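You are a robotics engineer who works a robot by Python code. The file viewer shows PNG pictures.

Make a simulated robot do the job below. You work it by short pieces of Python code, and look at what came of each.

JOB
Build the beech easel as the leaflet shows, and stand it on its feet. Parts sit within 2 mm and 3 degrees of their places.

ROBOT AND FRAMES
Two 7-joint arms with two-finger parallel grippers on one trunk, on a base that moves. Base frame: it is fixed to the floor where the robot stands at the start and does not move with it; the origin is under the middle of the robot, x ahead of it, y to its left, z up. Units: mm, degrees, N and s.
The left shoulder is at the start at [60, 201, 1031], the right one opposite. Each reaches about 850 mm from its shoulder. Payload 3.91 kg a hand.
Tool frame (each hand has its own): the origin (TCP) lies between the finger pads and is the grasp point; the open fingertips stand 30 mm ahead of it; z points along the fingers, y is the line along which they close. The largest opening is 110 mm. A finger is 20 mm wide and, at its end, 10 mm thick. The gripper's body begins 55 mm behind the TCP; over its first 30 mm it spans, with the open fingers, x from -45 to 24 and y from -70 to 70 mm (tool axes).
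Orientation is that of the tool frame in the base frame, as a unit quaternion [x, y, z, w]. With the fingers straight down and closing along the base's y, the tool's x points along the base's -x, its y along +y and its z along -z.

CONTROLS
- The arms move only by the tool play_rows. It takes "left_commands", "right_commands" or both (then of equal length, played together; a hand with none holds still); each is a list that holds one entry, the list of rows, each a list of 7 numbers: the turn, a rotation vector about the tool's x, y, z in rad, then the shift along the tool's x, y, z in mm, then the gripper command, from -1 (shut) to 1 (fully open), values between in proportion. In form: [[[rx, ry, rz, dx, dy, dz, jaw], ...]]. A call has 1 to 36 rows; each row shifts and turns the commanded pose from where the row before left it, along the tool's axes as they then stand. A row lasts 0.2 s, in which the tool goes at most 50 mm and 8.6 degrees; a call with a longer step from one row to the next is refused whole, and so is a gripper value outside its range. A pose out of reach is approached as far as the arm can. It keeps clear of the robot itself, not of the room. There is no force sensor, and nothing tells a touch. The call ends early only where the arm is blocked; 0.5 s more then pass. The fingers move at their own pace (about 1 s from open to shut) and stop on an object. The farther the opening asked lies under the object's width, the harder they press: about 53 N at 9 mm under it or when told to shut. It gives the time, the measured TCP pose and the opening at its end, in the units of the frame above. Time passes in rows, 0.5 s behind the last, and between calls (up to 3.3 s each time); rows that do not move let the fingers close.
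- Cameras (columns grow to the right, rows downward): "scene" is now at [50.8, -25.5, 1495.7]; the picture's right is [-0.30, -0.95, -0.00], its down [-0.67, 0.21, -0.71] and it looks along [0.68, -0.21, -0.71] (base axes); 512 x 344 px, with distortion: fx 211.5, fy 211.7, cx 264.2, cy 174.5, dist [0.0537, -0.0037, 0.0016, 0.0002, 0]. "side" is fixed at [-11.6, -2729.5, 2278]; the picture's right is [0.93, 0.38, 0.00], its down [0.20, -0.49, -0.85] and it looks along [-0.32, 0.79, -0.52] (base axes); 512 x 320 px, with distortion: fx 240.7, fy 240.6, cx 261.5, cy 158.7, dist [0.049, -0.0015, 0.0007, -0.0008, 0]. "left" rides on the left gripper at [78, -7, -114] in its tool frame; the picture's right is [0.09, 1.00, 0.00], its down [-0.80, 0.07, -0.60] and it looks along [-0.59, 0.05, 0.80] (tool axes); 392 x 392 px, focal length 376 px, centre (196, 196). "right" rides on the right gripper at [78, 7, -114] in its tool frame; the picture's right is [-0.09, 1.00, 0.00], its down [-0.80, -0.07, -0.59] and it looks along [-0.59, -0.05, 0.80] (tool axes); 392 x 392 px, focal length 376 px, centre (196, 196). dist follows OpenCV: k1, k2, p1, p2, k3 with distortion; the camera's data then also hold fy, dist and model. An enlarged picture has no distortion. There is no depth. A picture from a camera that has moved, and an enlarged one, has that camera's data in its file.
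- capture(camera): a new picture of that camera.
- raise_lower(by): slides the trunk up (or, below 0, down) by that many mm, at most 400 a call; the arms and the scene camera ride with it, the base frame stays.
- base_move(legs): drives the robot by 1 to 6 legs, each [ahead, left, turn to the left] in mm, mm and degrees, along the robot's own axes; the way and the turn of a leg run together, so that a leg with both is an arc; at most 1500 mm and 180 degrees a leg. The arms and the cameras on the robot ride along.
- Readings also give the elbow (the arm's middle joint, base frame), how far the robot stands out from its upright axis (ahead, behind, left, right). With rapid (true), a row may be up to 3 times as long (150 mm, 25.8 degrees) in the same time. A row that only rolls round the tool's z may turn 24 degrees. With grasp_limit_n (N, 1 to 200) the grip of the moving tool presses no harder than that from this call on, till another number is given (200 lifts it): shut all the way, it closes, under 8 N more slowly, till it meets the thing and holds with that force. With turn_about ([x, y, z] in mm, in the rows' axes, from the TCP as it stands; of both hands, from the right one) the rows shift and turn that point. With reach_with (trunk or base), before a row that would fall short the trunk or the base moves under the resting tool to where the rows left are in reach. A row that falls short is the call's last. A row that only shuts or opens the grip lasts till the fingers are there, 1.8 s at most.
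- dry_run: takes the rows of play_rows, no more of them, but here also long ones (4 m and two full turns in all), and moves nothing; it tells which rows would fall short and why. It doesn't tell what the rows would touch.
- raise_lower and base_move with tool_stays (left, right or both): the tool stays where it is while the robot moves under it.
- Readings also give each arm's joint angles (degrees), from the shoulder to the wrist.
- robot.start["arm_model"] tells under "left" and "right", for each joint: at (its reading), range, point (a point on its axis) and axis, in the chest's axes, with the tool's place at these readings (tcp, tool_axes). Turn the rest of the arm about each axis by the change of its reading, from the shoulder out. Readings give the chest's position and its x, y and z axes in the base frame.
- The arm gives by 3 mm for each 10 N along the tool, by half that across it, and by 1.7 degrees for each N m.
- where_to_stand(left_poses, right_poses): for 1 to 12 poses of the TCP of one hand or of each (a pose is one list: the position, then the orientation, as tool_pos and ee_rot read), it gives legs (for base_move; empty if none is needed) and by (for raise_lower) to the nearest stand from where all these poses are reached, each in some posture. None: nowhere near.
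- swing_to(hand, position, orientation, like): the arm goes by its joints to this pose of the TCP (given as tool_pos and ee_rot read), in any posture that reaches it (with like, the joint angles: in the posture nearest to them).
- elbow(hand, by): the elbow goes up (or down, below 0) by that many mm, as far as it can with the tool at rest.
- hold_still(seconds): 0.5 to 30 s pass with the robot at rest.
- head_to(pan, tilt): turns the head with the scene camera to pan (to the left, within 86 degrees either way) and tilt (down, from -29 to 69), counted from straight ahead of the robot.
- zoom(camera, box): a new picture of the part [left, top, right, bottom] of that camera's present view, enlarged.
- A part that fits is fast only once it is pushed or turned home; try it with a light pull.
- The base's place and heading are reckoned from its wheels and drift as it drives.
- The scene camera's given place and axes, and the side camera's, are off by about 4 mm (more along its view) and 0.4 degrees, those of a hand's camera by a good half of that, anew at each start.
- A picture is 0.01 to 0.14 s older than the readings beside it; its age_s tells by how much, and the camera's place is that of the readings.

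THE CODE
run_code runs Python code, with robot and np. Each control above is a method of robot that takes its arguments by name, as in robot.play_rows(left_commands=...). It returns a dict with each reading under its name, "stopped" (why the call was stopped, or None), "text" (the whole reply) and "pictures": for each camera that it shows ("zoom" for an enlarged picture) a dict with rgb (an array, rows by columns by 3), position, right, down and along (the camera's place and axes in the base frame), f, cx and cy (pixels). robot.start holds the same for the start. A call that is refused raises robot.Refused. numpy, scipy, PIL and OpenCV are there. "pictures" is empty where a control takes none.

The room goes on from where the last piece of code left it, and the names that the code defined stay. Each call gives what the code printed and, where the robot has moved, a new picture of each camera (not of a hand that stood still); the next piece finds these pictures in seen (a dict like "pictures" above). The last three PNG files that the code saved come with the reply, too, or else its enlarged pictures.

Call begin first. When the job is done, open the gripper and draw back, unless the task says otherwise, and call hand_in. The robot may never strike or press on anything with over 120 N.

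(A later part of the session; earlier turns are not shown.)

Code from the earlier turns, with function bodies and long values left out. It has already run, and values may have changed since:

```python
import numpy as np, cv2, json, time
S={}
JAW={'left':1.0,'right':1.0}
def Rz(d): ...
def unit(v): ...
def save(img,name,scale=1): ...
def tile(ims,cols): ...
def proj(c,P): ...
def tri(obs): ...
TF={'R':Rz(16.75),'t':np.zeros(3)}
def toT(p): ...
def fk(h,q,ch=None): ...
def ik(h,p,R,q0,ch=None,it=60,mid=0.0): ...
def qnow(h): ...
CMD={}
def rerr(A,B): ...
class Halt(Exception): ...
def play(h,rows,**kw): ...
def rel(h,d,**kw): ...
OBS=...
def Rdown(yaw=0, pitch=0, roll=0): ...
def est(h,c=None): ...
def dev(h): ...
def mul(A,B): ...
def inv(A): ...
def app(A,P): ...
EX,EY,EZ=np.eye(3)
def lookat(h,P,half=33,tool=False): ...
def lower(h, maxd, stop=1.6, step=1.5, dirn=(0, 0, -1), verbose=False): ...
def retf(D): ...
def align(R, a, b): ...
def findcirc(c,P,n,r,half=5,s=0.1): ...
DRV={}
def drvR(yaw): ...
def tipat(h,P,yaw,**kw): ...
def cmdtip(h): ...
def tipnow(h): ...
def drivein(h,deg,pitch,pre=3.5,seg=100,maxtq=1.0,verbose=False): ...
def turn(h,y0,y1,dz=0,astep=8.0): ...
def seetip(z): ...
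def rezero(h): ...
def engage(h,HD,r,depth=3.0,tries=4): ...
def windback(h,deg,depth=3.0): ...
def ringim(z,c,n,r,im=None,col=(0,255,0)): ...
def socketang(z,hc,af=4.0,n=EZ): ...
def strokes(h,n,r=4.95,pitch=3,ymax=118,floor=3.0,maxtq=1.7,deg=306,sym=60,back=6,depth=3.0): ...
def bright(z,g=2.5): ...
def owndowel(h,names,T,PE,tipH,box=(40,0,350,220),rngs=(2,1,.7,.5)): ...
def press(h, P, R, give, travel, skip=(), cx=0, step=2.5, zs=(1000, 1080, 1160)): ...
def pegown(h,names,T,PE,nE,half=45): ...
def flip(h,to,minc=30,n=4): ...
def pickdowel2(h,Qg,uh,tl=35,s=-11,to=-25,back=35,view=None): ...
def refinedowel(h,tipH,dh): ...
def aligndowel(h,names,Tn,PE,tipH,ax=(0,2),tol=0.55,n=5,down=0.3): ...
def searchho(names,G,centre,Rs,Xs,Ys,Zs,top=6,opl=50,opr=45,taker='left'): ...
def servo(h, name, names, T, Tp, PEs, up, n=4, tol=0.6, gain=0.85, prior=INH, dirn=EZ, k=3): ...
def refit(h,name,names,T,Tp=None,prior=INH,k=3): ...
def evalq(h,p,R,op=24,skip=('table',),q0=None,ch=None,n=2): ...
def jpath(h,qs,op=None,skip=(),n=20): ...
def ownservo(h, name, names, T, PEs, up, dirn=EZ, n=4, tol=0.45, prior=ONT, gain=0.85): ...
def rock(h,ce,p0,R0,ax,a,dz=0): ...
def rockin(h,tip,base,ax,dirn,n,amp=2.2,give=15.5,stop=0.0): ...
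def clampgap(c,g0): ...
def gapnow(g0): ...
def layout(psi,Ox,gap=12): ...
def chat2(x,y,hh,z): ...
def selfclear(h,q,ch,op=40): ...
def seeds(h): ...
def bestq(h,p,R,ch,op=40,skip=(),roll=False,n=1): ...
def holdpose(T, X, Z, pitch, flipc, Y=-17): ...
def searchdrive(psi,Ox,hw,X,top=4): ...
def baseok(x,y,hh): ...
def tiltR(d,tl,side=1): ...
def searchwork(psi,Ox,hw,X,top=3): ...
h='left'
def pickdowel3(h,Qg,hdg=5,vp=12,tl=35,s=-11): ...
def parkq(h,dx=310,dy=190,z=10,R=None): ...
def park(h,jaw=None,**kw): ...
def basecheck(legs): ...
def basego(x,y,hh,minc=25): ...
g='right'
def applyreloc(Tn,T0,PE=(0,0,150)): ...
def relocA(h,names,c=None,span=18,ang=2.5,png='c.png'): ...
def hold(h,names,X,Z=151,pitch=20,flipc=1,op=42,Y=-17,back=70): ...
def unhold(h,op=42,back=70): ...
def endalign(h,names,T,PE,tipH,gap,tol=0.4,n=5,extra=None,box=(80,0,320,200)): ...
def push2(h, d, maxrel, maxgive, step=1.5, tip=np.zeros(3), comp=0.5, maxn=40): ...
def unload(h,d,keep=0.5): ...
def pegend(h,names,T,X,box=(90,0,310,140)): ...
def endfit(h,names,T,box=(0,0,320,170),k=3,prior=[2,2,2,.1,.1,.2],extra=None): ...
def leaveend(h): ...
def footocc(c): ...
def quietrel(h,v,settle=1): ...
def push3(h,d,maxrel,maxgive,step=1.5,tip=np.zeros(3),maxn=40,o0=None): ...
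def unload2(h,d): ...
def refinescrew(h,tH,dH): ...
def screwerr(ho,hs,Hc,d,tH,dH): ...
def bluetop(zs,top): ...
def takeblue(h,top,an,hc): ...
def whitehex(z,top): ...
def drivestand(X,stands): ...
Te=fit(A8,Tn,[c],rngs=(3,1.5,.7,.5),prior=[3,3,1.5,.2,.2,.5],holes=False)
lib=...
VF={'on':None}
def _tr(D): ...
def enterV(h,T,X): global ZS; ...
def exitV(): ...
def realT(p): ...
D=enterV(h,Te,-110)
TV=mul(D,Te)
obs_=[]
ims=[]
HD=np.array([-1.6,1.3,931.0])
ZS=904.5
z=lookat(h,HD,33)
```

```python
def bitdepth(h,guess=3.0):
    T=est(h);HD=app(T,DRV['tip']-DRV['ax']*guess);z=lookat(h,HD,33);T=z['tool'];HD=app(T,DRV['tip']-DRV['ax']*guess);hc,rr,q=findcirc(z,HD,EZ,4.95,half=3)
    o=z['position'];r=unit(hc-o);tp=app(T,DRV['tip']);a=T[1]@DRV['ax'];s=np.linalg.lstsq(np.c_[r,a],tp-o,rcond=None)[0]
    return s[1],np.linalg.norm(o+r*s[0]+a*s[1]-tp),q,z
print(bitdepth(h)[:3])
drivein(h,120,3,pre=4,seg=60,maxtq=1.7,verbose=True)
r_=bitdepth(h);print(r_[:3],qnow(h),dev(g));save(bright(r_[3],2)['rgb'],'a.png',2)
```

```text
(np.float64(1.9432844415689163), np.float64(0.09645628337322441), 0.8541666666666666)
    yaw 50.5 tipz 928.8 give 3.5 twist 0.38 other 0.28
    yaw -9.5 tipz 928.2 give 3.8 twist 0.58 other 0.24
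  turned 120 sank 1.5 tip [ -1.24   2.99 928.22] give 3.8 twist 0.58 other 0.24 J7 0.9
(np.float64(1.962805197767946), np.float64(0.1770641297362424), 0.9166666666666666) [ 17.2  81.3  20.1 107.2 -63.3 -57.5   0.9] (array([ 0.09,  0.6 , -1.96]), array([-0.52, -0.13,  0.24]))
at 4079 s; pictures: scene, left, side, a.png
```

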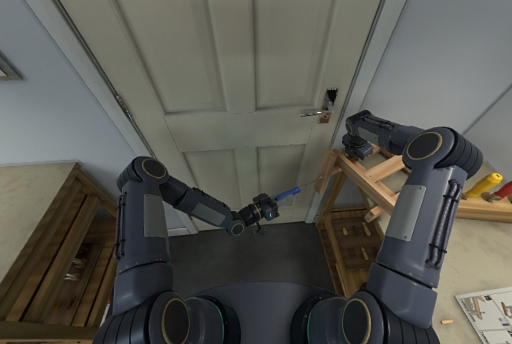

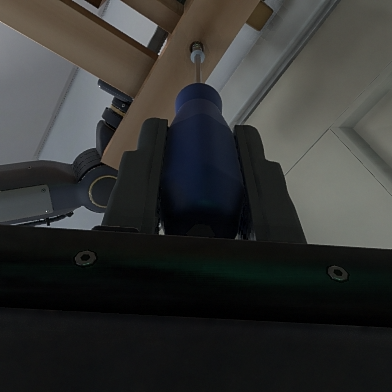

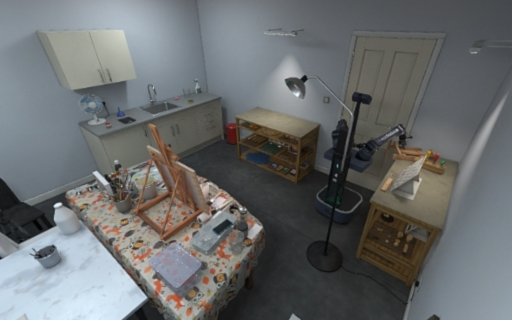

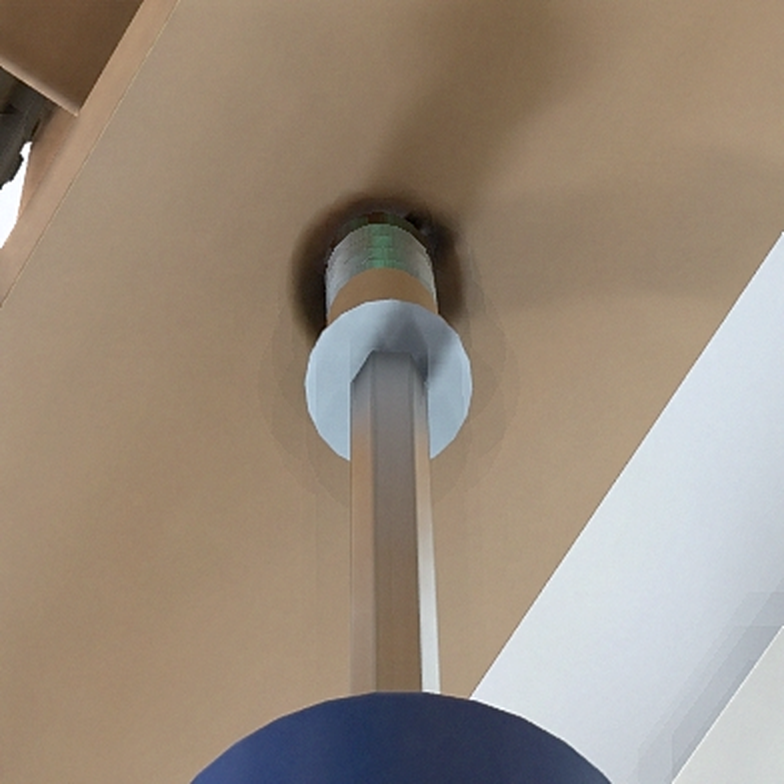

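```python
drivein(h,166,3,pre=4,seg=83,maxtq=1.7,verbose=True);r_=bitdepth(h);print(r_[:3],qnow(h))
HD=windback(h,306,2.5);play(h,[[0,0,0,0,0,0,JAW[h]]]*2);rezero(h)
z=lookat(h,HD,33);hc,rr,q=findcirc(z,HD,EZ,4.95,half=4);print(hc,rr,q,DRV['yaw'],(socketang(z,hc)[0]-30-DRV['yaw']+30)%60-30,qnow(h),dev(g)[0]);save(bright(z,2)['rgb'],'a.png',2)
```

```text
yaw -92.5 tipz 927.3 give 3.8 twist 0.79 other 0.26
    yaw -175.5 tipz 926.6 give 3.9 twist 0.50 other 0.25
  turned 166 sank 1.7 tip [  1.24   2.47 926.59] give 3.9 twist 0.50 other 0.25 J7 -146.2
(np.float64(2.0860119864346607), np.float64(0.052277781808620596), 0.8958333333333334) [ -12.1   78.6   -9.8  106.8  -48.6  -83.8 -146.2]
[ -0.35  -0.59 929.09] 4.951226885754258 0.9375 131.0028601820167 -2.516427063964585 [ 38.1  91.2  39.4 108.8 -72.1 -34.9 129.1] [-0.68  0.61 -0.84]
at 4089 s; pictures: scene, left, side, a.png
```

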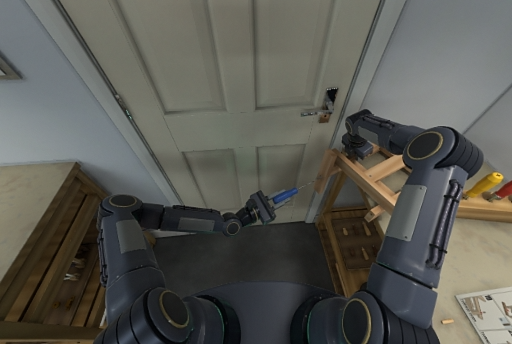

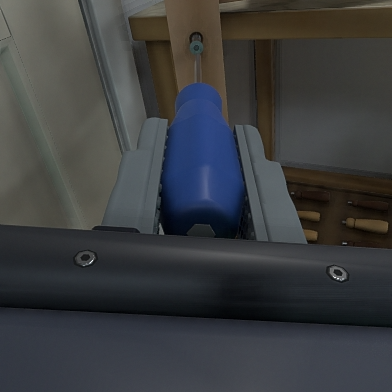

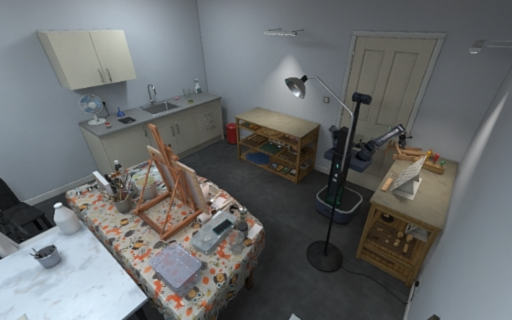

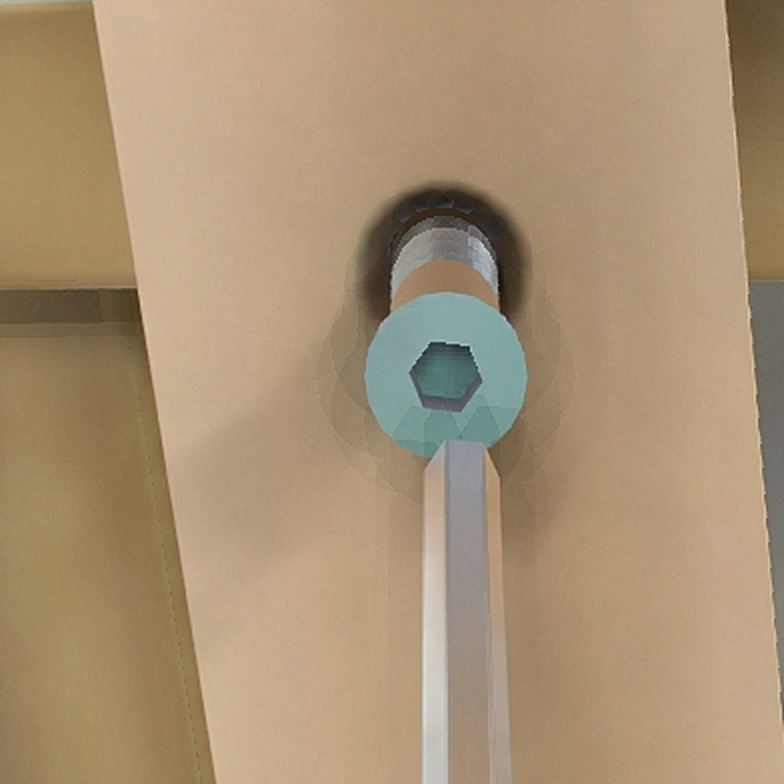

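```python
HD=engage(h,hc+[0,0,0.5],4.95,3.0,tries=3);drivein(h,306,3,seg=102,maxtq=1.7);print(bitdepth(h)[:3])
HD=strokes(h,3,ymax=134);r_=bitdepth(h);print(r_[:3],qnow(h),dev(g),realT(toT(S['left_elbow'])).round());save(bright(r_[3],2)['rgb'],'a.png',1.5)
```

```text
engage try 0 off [-0.27 -0.13  0.  ] dtip [ 0.08 -0.1 ] sc 0.33 n 1 e [-0.14  0.3 ] wiggle 0 depth 2.6
  turned 306 sank 2.0 tip [  1.39   1.39 924.7 ] give 4.2 twist 0.69 other 0.30 J7 -141.8
(np.float64(2.225665770322062), np.float64(0.03900836167228916), 0.8958333333333334)
   engage try 0 off [ 0.68 -0.6  -0.17] dtip [ 0.08 -0.04] sc 0.36 n 1 e [ 0.29 -0.17] wiggle 0 depth 2.7
  turned 306 sank 2.1 tip [  2.64   0.74 922.92] give 4.0 twist 1.11 other 0.28 J7 -137.5
  head above face 21.4 yaw -174 open 26.7
   engage try 0 off [-0.2   0.66  1.12] dtip [-0.1   0.02] sc 0.36 n 0 e [0.3  0.07] wiggle 0 depth 2.8
  turned 306 sank 2.9 tip [  2.39   1.31 920.02] give 3.5 twist 1.11 other 0.24 J7 -133.1
  head above face 18.5 yaw -173 open 26.7
   engage try 0 off [ 1.05 -0.5  -0.68] dtip [0.14 0.02] sc 0.37 n 3 e [ 0.37 -0.43] wiggle 0 depth 3.3
  turned 306 sank 3.3 tip [  1.93   1.21 915.72] give 3.0 twist 1.37 other 0.24 J7 -128.6
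  head above face 14.2 yaw -172 open 26.7
(np.float64(2.505567143068284), np.float64(0.021549242670483408), 0.875) [ -28.5   83.   -25.   105.9  -36.2  -93.5 -128.6] (array([ 1.24,  0.51, -2.47]), array([-0.35,  0.06,  0.24])) [  33.  209. 1123.]
at 4141 s; pictures: scene, left, side, a.png
```

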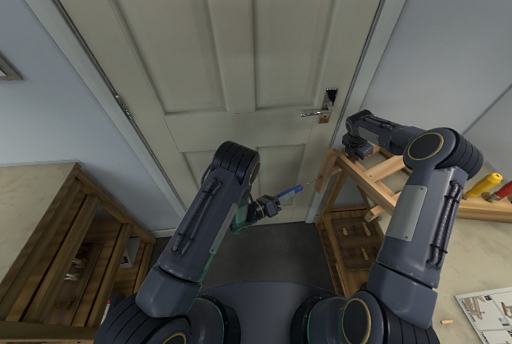

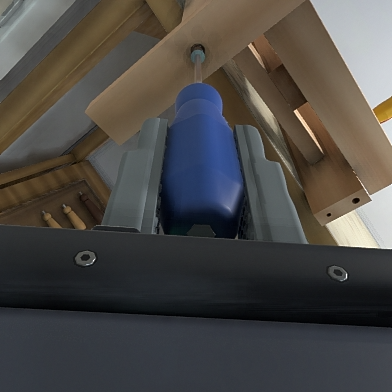

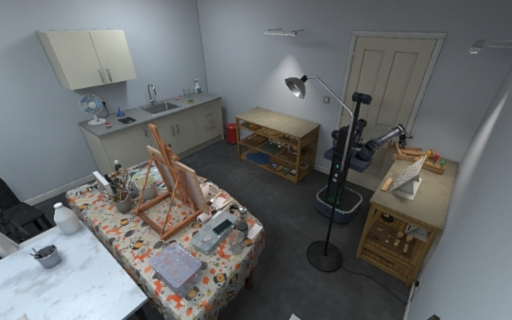

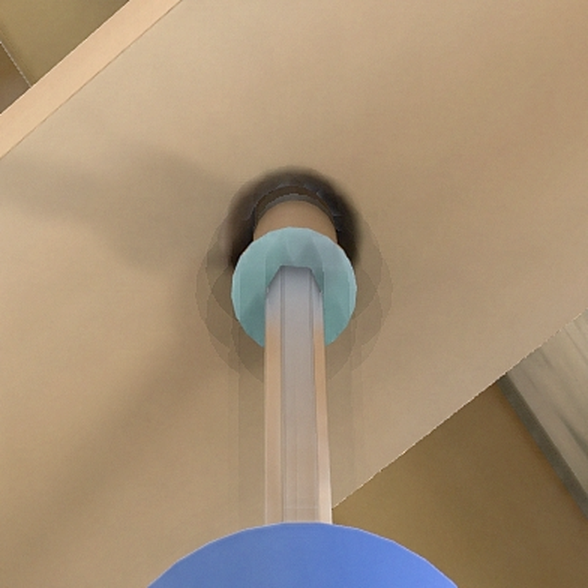

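```python
import inspect
import subprocess
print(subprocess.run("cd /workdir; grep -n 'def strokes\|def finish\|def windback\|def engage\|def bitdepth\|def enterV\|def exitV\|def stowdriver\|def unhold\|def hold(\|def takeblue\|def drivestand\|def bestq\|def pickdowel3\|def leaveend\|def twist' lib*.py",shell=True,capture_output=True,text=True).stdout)
print(DRV)
```

```text
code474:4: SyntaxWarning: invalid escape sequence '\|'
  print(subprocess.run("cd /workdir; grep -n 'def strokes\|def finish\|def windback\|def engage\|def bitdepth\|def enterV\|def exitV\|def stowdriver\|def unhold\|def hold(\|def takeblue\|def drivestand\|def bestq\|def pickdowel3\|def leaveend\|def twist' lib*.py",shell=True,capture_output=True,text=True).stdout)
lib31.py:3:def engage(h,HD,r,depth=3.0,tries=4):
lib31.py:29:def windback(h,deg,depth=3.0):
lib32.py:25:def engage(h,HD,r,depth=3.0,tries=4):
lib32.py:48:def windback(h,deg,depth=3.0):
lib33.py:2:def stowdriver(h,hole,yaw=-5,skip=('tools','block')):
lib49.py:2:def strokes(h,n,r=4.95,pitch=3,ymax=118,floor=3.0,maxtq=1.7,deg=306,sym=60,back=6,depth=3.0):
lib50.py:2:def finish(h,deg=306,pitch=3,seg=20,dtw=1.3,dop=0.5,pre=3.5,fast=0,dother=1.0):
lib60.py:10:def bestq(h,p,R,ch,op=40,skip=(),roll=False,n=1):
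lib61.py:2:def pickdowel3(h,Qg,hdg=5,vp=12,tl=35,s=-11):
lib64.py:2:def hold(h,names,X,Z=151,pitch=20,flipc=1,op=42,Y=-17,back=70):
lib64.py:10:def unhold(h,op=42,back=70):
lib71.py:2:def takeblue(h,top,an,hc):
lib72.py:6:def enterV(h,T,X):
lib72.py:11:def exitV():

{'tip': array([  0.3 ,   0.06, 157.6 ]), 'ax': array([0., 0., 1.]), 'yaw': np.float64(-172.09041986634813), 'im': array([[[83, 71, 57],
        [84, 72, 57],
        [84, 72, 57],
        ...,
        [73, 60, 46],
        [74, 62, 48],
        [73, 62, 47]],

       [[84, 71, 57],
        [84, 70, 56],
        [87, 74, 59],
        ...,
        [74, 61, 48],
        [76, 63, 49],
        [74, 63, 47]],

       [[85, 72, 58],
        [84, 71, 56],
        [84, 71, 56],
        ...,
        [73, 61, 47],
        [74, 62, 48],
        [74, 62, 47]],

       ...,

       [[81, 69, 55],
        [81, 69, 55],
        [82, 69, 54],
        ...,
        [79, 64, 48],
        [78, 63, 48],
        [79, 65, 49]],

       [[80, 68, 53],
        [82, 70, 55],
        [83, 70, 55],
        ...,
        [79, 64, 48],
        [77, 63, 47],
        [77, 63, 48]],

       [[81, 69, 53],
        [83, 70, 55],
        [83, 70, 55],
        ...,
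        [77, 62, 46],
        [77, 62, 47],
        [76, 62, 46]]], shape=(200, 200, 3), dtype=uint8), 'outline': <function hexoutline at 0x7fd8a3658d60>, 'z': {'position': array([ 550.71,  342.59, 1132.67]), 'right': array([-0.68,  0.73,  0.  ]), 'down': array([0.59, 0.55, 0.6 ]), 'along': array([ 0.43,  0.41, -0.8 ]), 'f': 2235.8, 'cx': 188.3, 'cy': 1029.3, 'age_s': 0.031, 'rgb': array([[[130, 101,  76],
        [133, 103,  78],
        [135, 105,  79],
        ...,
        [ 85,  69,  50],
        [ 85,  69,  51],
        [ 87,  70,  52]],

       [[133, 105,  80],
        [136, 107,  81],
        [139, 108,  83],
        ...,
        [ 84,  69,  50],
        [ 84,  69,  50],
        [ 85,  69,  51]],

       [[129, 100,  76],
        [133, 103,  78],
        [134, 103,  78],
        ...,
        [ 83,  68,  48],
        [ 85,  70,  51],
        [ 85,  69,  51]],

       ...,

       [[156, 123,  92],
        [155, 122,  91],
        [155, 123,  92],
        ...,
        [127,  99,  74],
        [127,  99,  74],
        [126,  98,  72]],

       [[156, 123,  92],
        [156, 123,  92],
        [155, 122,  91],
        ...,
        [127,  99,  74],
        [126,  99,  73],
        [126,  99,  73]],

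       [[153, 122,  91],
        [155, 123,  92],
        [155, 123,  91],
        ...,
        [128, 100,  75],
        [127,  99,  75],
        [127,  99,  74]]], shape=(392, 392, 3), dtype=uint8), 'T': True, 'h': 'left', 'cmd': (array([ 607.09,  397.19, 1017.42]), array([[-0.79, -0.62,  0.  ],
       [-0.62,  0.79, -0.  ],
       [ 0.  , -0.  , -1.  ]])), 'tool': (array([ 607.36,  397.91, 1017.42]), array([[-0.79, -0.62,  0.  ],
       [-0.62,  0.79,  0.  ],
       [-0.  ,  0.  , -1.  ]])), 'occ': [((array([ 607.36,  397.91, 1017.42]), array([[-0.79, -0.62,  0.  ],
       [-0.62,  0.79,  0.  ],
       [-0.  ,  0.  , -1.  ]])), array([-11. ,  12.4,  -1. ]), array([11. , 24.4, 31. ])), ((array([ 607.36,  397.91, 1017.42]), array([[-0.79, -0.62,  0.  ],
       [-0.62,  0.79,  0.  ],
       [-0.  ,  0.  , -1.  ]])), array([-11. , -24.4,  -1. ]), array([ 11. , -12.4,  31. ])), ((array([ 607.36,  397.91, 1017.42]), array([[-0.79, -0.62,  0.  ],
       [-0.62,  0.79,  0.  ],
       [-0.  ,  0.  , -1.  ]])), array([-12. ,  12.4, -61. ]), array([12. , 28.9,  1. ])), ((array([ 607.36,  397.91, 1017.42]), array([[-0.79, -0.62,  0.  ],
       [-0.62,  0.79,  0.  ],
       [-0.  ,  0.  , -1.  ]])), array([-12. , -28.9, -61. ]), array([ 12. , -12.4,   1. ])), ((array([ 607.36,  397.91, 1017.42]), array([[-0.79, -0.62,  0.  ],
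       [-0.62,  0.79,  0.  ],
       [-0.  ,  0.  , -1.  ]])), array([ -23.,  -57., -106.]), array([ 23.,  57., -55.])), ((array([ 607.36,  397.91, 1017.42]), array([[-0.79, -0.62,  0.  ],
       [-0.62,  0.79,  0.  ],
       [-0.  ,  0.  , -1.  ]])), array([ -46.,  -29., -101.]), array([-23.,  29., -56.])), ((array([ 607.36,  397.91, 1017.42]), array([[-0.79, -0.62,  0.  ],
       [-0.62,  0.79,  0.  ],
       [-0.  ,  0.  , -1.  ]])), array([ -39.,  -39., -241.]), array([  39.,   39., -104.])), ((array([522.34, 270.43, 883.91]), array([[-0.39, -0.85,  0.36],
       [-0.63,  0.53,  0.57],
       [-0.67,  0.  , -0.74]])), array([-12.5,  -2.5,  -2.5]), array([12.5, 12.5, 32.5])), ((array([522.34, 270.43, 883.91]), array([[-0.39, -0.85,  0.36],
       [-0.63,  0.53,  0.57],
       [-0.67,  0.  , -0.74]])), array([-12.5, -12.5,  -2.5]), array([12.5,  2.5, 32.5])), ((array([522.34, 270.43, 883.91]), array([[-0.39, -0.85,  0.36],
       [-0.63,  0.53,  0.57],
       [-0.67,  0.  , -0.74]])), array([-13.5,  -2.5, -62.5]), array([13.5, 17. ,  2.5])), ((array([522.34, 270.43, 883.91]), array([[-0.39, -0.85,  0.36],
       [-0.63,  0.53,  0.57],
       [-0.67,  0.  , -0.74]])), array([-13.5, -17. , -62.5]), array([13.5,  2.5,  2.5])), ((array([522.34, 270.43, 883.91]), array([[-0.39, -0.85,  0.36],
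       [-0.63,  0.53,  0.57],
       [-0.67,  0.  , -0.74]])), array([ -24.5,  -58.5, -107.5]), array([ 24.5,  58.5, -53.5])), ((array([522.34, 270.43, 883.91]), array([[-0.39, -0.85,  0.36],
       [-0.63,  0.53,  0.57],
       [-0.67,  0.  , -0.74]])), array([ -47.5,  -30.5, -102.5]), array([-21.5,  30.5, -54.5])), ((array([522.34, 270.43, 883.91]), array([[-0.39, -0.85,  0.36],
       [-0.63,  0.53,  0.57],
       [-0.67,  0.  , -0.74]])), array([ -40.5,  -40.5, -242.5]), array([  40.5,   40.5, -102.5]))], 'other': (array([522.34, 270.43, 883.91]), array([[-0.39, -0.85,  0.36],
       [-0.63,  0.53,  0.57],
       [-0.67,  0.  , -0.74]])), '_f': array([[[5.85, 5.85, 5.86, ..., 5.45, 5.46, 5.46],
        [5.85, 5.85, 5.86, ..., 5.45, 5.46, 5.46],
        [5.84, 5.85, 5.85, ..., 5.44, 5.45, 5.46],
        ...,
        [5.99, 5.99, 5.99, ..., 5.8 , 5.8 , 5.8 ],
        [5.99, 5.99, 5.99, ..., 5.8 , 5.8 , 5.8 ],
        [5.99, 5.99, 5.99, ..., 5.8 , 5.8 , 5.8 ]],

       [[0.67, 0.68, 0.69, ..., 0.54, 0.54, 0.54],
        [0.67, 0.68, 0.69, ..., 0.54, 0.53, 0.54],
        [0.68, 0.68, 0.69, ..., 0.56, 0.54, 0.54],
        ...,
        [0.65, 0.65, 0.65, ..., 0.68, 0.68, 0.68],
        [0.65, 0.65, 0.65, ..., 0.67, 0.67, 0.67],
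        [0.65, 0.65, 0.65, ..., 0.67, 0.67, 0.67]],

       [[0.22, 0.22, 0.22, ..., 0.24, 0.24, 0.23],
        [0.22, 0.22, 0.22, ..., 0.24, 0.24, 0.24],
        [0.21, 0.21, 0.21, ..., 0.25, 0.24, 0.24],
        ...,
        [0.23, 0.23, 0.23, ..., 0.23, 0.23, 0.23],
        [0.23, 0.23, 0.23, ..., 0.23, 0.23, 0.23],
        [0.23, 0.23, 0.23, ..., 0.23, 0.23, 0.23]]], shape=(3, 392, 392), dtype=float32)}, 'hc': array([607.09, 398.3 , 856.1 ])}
at 4141 s; pictures: none, as the robot has not moved
```

```python
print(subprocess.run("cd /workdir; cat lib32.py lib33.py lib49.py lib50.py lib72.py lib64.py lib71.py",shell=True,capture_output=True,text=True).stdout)
```

```text
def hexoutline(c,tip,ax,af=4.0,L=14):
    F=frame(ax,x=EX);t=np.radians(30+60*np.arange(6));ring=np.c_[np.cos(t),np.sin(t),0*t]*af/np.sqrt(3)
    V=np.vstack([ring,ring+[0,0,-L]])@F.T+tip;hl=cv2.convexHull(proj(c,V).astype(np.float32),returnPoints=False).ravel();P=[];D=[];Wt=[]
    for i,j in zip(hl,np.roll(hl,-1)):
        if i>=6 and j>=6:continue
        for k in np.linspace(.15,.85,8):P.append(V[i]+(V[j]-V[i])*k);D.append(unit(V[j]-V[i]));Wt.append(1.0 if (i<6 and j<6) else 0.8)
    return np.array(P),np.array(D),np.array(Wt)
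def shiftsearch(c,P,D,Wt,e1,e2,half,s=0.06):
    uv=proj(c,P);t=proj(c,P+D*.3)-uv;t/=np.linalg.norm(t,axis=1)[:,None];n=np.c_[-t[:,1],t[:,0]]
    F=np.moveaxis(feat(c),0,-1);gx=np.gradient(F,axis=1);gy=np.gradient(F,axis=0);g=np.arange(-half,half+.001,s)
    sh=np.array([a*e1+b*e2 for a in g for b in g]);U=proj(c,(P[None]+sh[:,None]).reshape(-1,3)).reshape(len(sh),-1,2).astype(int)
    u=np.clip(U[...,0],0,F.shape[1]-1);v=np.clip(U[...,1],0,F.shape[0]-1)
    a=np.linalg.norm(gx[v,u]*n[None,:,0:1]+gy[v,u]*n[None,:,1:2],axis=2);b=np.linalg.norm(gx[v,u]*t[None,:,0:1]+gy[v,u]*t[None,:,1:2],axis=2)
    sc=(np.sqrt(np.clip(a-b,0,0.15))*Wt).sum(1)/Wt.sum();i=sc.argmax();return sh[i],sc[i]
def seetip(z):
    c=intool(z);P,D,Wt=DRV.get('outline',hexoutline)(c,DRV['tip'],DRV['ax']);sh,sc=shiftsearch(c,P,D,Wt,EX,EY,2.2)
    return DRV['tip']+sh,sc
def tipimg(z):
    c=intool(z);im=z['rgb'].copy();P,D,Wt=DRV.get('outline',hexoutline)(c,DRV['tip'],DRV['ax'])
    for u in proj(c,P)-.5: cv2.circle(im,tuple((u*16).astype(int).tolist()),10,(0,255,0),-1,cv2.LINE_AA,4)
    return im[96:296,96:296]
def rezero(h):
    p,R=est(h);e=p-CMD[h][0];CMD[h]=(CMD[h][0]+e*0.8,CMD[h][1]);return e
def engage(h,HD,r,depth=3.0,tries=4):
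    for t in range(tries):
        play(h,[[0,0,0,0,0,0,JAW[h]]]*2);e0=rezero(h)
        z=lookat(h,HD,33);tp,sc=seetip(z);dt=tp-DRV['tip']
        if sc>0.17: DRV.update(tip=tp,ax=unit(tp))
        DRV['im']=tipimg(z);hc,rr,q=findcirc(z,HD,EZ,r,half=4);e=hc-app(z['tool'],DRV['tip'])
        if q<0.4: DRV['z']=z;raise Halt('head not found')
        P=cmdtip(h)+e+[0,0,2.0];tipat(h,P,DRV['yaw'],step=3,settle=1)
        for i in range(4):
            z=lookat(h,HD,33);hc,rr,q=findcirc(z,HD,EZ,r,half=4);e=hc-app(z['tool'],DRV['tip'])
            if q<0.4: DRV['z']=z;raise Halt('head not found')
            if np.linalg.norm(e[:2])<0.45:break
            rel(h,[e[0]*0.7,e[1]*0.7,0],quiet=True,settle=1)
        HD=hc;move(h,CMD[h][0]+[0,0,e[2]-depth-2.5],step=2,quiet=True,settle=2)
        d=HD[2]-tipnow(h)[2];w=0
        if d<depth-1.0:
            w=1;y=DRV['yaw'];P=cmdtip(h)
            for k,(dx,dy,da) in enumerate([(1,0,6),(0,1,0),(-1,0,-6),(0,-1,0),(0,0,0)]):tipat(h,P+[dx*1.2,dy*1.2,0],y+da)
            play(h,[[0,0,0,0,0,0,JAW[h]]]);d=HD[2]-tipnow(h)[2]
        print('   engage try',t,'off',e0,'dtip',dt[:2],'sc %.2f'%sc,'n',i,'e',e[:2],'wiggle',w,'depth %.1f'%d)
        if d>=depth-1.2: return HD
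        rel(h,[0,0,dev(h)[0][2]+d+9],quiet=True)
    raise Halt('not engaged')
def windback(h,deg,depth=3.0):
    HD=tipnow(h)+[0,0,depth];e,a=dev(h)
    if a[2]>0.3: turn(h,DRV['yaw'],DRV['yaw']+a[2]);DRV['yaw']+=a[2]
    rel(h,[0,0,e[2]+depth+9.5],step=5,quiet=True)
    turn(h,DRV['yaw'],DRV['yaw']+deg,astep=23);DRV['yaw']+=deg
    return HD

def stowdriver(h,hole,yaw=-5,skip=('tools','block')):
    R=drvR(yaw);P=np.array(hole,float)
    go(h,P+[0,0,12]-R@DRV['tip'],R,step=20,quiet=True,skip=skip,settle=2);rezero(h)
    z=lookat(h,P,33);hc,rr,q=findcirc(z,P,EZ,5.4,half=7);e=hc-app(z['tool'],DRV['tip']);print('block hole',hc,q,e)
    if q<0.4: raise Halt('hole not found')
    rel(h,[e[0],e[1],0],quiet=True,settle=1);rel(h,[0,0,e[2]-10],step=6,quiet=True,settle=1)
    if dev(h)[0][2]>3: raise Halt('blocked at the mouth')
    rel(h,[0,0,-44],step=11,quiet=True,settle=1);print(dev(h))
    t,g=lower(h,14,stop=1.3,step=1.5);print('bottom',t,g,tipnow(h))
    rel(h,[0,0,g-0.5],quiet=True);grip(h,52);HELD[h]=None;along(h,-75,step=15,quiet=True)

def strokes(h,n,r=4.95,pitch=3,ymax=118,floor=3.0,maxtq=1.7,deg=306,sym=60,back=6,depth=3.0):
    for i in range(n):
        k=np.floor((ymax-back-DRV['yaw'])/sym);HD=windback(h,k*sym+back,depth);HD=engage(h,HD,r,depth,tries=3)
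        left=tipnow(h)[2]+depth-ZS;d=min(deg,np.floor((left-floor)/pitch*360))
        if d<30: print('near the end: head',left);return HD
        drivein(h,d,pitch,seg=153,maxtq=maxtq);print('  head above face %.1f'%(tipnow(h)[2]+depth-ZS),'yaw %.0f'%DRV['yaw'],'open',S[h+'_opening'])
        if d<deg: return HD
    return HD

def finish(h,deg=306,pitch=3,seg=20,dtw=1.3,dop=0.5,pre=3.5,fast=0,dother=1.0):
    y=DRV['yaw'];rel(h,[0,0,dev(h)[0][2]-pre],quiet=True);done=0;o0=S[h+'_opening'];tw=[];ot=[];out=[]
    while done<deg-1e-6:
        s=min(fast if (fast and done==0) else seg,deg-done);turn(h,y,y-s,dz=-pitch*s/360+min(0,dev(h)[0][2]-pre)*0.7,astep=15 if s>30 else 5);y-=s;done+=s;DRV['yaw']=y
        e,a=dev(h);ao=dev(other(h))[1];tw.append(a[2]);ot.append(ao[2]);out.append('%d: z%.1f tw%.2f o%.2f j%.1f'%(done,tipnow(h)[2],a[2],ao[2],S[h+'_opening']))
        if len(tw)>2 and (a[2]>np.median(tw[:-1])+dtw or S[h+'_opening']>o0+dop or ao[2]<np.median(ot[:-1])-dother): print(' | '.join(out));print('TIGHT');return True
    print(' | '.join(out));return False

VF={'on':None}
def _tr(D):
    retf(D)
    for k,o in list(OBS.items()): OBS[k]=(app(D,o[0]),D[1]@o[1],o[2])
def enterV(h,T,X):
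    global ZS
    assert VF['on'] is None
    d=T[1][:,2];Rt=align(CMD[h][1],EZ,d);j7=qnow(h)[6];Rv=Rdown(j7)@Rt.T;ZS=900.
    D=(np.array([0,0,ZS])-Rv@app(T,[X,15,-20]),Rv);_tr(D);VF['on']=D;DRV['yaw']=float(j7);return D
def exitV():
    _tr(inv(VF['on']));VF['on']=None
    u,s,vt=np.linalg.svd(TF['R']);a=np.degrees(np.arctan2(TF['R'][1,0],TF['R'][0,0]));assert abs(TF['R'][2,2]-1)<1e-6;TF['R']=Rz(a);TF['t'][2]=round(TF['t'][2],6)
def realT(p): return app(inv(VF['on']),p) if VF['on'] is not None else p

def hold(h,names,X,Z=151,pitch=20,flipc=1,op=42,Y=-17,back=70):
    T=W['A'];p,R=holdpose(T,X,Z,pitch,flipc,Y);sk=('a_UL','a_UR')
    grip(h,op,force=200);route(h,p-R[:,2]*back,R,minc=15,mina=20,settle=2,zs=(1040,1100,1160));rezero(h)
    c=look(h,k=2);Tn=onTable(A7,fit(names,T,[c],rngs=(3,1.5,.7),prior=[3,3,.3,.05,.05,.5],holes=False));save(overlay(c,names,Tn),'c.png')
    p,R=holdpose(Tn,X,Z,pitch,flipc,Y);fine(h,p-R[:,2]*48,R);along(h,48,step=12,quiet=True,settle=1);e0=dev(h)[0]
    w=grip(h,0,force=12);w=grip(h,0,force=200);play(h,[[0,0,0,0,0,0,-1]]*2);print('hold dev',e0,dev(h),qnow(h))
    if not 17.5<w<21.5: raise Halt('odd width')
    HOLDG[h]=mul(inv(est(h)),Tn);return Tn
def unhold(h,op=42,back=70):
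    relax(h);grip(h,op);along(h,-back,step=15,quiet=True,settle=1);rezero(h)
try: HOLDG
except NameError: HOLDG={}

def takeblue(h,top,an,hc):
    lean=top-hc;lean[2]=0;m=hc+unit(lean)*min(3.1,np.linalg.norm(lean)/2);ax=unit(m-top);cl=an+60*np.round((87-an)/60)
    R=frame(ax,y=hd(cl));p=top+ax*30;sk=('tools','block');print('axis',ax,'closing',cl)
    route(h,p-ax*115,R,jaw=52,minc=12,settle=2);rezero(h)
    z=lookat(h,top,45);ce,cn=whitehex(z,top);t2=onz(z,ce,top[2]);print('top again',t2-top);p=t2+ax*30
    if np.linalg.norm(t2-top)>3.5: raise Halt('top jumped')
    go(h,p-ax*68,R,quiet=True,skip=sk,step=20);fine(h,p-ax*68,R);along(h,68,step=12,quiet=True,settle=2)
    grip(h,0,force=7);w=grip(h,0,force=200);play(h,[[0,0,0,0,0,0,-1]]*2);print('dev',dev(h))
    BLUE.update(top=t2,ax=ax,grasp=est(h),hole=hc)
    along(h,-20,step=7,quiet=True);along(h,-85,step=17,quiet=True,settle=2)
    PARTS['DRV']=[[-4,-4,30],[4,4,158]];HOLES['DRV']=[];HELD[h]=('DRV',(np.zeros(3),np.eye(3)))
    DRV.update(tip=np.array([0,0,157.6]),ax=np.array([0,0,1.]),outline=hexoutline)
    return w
at 4141 s; pictures: none, as the robot has not moved
```

```python
print(ZS,tipnow(h),dev(h),dev(g),qnow(h))
HD=strokes(h,2,ymax=134)
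print(qnow(h),S['left_elbow'] if 'left_elbow' in S else None,dev(g))
```

```text
904.5 [  1.93   1.21 915.72] (array([-1.16,  1.23,  2.98]), array([ 0.31, -0.24,  1.37])) (array([ 1.24,  0.51, -2.47]), array([-0.35,  0.06,  0.24])) [ -28.5   83.   -25.   105.9  -36.2  -93.5 -128.6]
   engage try 0 off [ 0.72 -0.32 -0.94] dtip [-0.1   0.02] sc 0.38 n 3 e [-0.43  0.35] wiggle 0 depth 2.1
  turned 306 sank 2.1 tip [  1.84   0.17 914.41] give 4.0 twist 1.67 other 0.23 J7 -124.4
  head above face 12.9 yaw -171 open 26.7
left cmd [  -0.01   -0.42 1069.48] err [ 0.32 -0.85  2.41] ang [-0.02 -0.03  1.57] open 26.7
   engage try 0 off [-1.22  1.94  0.47] dtip [0.14 0.08] sc 0.32 n 0 e [-0.1   0.26] wiggle 1 depth 3.0
  turned 306 sank 2.8 tip [  1.88  -0.22 911.59] give 3.4 twist 1.64 other 0.17 J7 -164.4
  head above face 10.1 yaw -229 open 26.7
[ -46.8   94.1  -43.3  106.3  -17.  -103.  -164.4] [152.5, 97.2, 1087.0] (array([ 1.62, -0.13, -2.28]), array([-0.2 ,  0.01,  0.17]))
at 4172 s; pictures: scene, left, side, 6492_zoom.png, 6502_zoom.png, 6504_zoom.png
```

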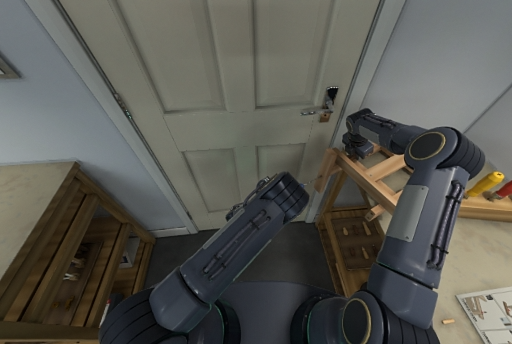

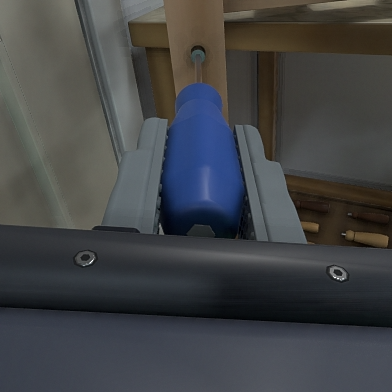

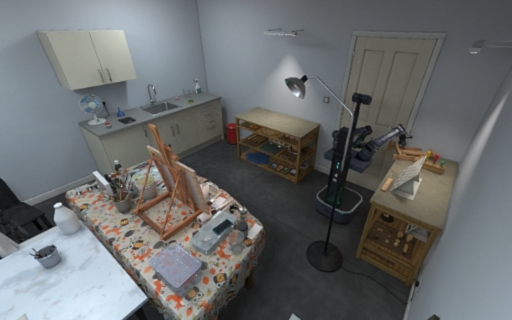

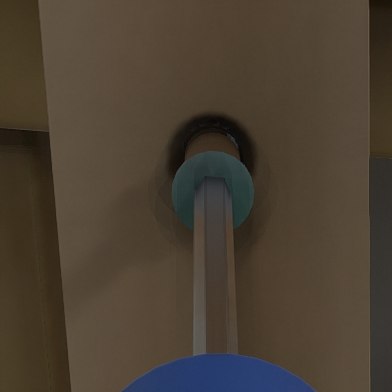

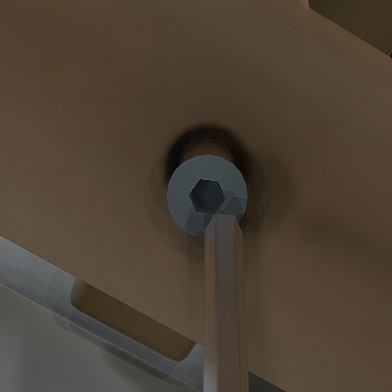

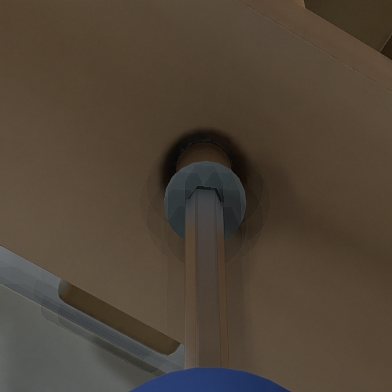

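```python
print(subprocess.run("cd /workdir; grep -h -A14 'def setelbow\\|def qelbow\\|def drivein\\|def turn(\\|def bitdepth' lib*.py all*.txt | head -120",shell=True,capture_output=True,text=True).stdout)
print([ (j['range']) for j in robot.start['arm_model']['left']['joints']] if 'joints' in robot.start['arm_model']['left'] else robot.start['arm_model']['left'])
```

```text
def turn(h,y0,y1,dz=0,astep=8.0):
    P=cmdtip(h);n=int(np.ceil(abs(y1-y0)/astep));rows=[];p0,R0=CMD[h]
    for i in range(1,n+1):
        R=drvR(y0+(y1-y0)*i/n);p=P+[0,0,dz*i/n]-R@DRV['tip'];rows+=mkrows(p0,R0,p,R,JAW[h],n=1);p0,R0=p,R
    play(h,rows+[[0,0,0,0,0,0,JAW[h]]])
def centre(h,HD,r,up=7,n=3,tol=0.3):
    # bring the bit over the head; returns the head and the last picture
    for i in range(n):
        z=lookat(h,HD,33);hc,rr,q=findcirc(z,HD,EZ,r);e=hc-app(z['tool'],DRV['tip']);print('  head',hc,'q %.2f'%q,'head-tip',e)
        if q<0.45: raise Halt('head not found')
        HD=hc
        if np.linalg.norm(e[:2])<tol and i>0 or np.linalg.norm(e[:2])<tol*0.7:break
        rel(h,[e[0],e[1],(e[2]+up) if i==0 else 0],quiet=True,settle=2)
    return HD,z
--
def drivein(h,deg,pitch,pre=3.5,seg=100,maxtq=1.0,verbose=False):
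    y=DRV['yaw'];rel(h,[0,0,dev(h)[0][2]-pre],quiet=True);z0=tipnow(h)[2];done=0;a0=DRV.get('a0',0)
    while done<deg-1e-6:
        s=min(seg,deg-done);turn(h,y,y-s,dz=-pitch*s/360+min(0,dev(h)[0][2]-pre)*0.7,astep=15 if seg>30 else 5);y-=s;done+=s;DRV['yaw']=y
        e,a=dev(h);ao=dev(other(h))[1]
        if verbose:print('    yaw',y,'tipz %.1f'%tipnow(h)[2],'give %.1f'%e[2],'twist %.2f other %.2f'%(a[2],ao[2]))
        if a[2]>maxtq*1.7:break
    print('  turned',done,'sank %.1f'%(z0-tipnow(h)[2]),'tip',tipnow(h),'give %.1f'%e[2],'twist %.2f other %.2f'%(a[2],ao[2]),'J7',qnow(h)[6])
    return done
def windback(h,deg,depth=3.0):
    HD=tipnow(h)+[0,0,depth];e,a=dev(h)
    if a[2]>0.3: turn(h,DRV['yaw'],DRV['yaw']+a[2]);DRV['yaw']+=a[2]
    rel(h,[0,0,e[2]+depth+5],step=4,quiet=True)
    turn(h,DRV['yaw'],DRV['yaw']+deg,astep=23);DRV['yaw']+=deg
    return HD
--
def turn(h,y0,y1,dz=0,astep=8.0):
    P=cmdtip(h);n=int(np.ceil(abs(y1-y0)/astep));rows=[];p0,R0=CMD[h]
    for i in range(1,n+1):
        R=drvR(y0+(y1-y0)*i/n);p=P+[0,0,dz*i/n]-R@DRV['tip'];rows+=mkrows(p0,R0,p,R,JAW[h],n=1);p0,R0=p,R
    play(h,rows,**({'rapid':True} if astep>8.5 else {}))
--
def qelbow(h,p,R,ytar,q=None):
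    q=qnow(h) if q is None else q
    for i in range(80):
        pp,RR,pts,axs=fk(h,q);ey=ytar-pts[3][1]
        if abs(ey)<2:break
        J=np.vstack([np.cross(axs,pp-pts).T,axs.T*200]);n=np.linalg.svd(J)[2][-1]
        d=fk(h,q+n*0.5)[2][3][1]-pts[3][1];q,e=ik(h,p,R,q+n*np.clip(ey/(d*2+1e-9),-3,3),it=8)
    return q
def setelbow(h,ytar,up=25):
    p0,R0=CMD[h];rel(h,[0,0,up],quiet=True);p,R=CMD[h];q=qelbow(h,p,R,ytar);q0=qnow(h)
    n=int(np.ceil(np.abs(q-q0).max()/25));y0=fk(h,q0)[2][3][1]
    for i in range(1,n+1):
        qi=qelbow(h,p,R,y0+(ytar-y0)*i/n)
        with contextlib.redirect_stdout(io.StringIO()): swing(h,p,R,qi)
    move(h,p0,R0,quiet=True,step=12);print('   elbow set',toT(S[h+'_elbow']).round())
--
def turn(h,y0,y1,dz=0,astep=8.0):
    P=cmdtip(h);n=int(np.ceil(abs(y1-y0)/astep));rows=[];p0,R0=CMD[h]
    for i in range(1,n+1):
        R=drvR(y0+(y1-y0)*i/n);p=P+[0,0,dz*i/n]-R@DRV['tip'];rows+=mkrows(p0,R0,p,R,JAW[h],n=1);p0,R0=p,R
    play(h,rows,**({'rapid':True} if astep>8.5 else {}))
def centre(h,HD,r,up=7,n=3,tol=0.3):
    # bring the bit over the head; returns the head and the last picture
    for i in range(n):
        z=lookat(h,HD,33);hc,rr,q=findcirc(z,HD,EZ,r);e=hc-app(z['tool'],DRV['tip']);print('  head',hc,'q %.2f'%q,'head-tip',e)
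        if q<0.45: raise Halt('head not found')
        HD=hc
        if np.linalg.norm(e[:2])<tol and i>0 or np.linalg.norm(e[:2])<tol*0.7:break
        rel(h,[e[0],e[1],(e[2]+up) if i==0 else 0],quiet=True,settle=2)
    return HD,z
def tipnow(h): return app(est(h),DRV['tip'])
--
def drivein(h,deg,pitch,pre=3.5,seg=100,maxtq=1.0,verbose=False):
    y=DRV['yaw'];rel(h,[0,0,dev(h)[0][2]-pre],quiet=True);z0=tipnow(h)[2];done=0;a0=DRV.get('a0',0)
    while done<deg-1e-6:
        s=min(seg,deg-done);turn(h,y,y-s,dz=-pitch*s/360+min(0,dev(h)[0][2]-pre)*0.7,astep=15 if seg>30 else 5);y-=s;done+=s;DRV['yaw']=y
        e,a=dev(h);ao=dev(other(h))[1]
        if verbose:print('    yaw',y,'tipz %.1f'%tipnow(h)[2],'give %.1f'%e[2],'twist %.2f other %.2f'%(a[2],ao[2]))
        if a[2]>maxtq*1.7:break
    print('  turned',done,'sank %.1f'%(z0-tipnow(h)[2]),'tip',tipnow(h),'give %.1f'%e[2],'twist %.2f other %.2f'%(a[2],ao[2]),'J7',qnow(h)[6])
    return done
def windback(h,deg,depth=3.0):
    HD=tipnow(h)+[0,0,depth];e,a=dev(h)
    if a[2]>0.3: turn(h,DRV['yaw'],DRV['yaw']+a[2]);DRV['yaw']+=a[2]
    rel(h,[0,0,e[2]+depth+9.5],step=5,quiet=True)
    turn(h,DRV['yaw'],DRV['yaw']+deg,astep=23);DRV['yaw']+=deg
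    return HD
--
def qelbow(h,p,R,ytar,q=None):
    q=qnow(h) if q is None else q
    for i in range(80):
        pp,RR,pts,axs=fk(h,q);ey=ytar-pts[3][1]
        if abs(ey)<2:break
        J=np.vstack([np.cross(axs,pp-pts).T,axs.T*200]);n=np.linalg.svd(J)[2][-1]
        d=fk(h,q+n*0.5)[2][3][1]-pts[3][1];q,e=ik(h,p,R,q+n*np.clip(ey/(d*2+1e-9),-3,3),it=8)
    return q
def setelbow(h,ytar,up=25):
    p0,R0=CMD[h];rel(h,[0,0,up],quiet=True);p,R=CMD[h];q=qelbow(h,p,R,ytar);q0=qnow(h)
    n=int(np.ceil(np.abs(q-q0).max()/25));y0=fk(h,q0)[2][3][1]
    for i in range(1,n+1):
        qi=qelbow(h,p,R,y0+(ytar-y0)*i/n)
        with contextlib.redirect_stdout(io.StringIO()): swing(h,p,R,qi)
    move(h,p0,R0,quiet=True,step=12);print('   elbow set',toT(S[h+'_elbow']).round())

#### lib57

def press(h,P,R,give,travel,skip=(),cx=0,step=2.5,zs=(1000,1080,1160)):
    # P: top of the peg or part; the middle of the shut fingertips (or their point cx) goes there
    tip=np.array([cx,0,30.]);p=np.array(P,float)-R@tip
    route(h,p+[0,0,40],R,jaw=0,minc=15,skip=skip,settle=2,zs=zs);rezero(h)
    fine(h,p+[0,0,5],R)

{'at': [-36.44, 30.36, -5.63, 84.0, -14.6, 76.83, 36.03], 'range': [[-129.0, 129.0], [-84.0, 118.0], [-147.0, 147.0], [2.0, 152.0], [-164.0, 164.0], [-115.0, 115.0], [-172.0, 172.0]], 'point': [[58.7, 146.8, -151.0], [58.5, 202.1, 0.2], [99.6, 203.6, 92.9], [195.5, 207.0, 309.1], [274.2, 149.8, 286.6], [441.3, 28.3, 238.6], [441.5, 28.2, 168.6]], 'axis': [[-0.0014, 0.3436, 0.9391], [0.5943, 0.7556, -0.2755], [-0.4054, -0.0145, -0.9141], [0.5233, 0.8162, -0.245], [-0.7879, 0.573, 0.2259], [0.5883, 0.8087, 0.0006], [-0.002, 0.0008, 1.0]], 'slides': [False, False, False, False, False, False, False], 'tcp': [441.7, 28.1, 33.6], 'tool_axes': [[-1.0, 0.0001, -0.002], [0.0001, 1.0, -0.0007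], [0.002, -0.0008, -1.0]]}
at 4172 s; pictures: none, as the robot has not moved
```

```python
def qnull(h,p,R,j,val,q=None):
    q=np.array(qnow(h) if q is None else q,float);q,e=ik(h,p,R,q,it=20)
    for i in range(120):
        ey=val-q[j]
        if abs(ey)<0.5:break
        pp,RR,pts,axs=fk(h,q);J=np.vstack([np.cross(axs,pp-pts).T,axs.T*200]);n=np.linalg.svd(J)[2][-1]
        q,e=ik(h,p,R,q+n*np.clip(ey/n[j],-3,3),it=8)
    return q
HD=windback(h,186)
print(DRV['yaw'],qnow(h),HD)
p,R=CMD[h]
for v in(-35,-28,-20,-12):
    q=qnull(h,p,R,2,v);print(q.round(1),realT(fk(h,q)[2][3]).round())
print(subprocess.run("cd /workdir; grep -h -A12 'def swing(\\|def jswing\\|def bitdepth' lib*.py all*.txt | head -80",shell=True,capture_output=True,text=True).stdout)
```

```text
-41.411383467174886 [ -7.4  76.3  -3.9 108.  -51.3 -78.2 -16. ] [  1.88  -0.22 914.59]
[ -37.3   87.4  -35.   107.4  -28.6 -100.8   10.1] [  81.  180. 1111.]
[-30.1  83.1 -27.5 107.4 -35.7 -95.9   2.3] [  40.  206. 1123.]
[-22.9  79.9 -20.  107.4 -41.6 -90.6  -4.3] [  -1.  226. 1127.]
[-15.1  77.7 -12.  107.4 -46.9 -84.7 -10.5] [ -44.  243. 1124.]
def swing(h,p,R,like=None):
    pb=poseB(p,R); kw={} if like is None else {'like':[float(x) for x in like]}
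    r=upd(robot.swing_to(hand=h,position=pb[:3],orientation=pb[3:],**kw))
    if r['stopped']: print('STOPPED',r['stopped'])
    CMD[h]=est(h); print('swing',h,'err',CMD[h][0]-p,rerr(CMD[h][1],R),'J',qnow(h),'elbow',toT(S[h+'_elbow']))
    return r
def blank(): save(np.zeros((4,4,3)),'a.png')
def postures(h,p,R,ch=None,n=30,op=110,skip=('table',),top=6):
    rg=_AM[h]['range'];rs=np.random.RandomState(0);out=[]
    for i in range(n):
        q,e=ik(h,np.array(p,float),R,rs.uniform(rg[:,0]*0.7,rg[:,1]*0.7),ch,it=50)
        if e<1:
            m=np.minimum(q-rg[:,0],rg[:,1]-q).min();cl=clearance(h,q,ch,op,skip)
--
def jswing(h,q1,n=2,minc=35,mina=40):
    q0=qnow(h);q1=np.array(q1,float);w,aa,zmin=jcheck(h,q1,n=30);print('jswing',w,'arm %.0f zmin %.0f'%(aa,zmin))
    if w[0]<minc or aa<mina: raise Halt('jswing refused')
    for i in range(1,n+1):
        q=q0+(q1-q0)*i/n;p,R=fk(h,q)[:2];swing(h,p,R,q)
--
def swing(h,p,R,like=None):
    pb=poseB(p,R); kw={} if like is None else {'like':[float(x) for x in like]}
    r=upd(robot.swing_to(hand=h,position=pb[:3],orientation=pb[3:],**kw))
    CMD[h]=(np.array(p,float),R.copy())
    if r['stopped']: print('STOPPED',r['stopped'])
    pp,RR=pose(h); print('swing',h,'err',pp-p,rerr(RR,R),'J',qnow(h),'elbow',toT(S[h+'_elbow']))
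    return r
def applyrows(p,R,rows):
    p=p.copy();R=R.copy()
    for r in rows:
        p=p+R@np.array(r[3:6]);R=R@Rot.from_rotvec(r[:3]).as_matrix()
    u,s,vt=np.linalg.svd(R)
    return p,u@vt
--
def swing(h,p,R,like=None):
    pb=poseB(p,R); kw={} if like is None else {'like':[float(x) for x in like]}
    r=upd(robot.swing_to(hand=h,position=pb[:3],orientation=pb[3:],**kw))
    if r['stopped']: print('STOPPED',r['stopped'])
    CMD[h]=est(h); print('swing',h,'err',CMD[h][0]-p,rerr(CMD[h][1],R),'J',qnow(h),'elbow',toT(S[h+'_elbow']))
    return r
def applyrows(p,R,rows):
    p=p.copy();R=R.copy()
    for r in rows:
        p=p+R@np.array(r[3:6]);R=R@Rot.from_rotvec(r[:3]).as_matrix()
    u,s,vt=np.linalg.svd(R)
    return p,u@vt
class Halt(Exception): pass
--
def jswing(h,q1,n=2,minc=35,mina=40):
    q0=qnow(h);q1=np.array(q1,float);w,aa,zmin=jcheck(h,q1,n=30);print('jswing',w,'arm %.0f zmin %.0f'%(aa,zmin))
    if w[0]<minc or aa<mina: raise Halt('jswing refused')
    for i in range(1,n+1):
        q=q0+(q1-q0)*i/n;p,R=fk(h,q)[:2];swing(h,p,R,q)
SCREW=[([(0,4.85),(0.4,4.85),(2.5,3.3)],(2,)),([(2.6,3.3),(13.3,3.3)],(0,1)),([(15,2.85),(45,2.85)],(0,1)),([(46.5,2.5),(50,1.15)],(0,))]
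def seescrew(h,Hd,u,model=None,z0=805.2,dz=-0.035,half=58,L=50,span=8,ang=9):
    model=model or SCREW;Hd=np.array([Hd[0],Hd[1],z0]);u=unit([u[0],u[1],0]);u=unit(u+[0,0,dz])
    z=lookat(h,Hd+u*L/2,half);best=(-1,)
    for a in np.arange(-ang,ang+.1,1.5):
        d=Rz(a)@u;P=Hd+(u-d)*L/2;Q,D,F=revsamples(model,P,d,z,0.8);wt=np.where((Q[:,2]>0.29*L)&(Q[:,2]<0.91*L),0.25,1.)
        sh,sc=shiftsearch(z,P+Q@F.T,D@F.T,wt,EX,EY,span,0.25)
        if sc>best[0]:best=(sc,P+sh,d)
at 4176 s; pictures: scene, left, side
```

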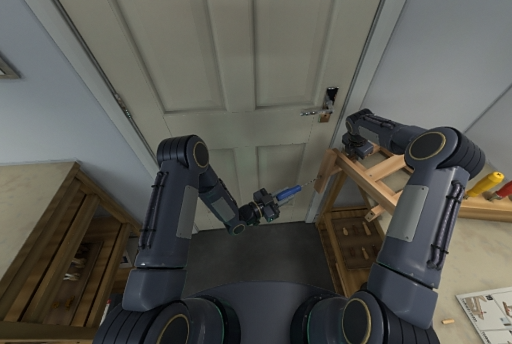

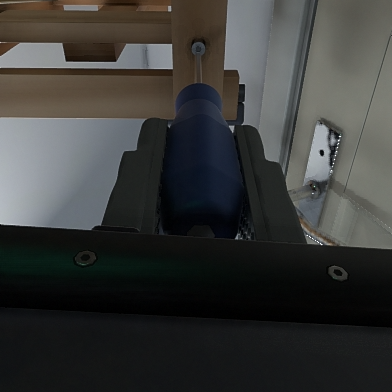

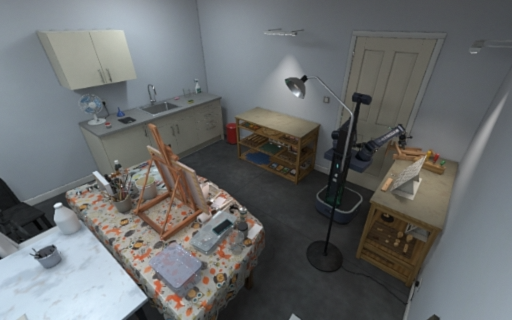

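```python
turn(h,DRV['yaw'],DRV['yaw']+180,astep=23);DRV['yaw']+=180;print(qnow(h))
HD=engage(h,HD,4.95,3.0,tries=3)
drivein(h,306,3,seg=153,maxtq=1.7);print(tipnow(h)[2]+3-ZS,DRV['yaw'],qnow(h))
HD=strokes(h,1,ymax=140)
print(qnow(h),dev(g))
```

```text
[ 24.1  82.6  29.  108.4 -64.5 -48.1 143.8]
left cmd [   0.23    0.23 1067.33] err [ 0.17 -0.23  3.02] ang [ 0.1  -0.22  1.67] open 26.7
   engage try 0 off [0.58 0.63 0.87] dtip [-0.1   0.02] sc 0.38 n 0 e [0.33 0.24] wiggle 1 depth 2.1
  turned 306 sank 4.2 tip [  1.37   0.48 908.25] give 2.4 twist 1.88 other 0.22 J7 -115.9
6.745266142351284 -167.4113834671749 [ -36.3   86.   -31.9  105.8  -29.   -96.9 -115.9]
   engage try 0 off [-0.97 -0.12 -0.65] dtip [ 0.38 -0.1 ] sc 0.38 n 3 e [ 0.29 -0.3 ] wiggle 0 depth 2.6
  turned 306 sank 2.5 tip [  1.83   1.05 905.96] give 3.7 twist 2.12 other 0.23 J7 -110.4
  head above face 4.5 yaw -166 open 26.7
[ -38.9   86.5  -34.8  105.7  -27.4  -97.5 -110.4] (array([ 0.13,  0.51, -1.99]), array([-0.24, -0.05,  0.23]))
at 4205 s; pictures: scene, left, side, 6543_zoom.png, 6545_zoom.png, 6547_zoom.png
```

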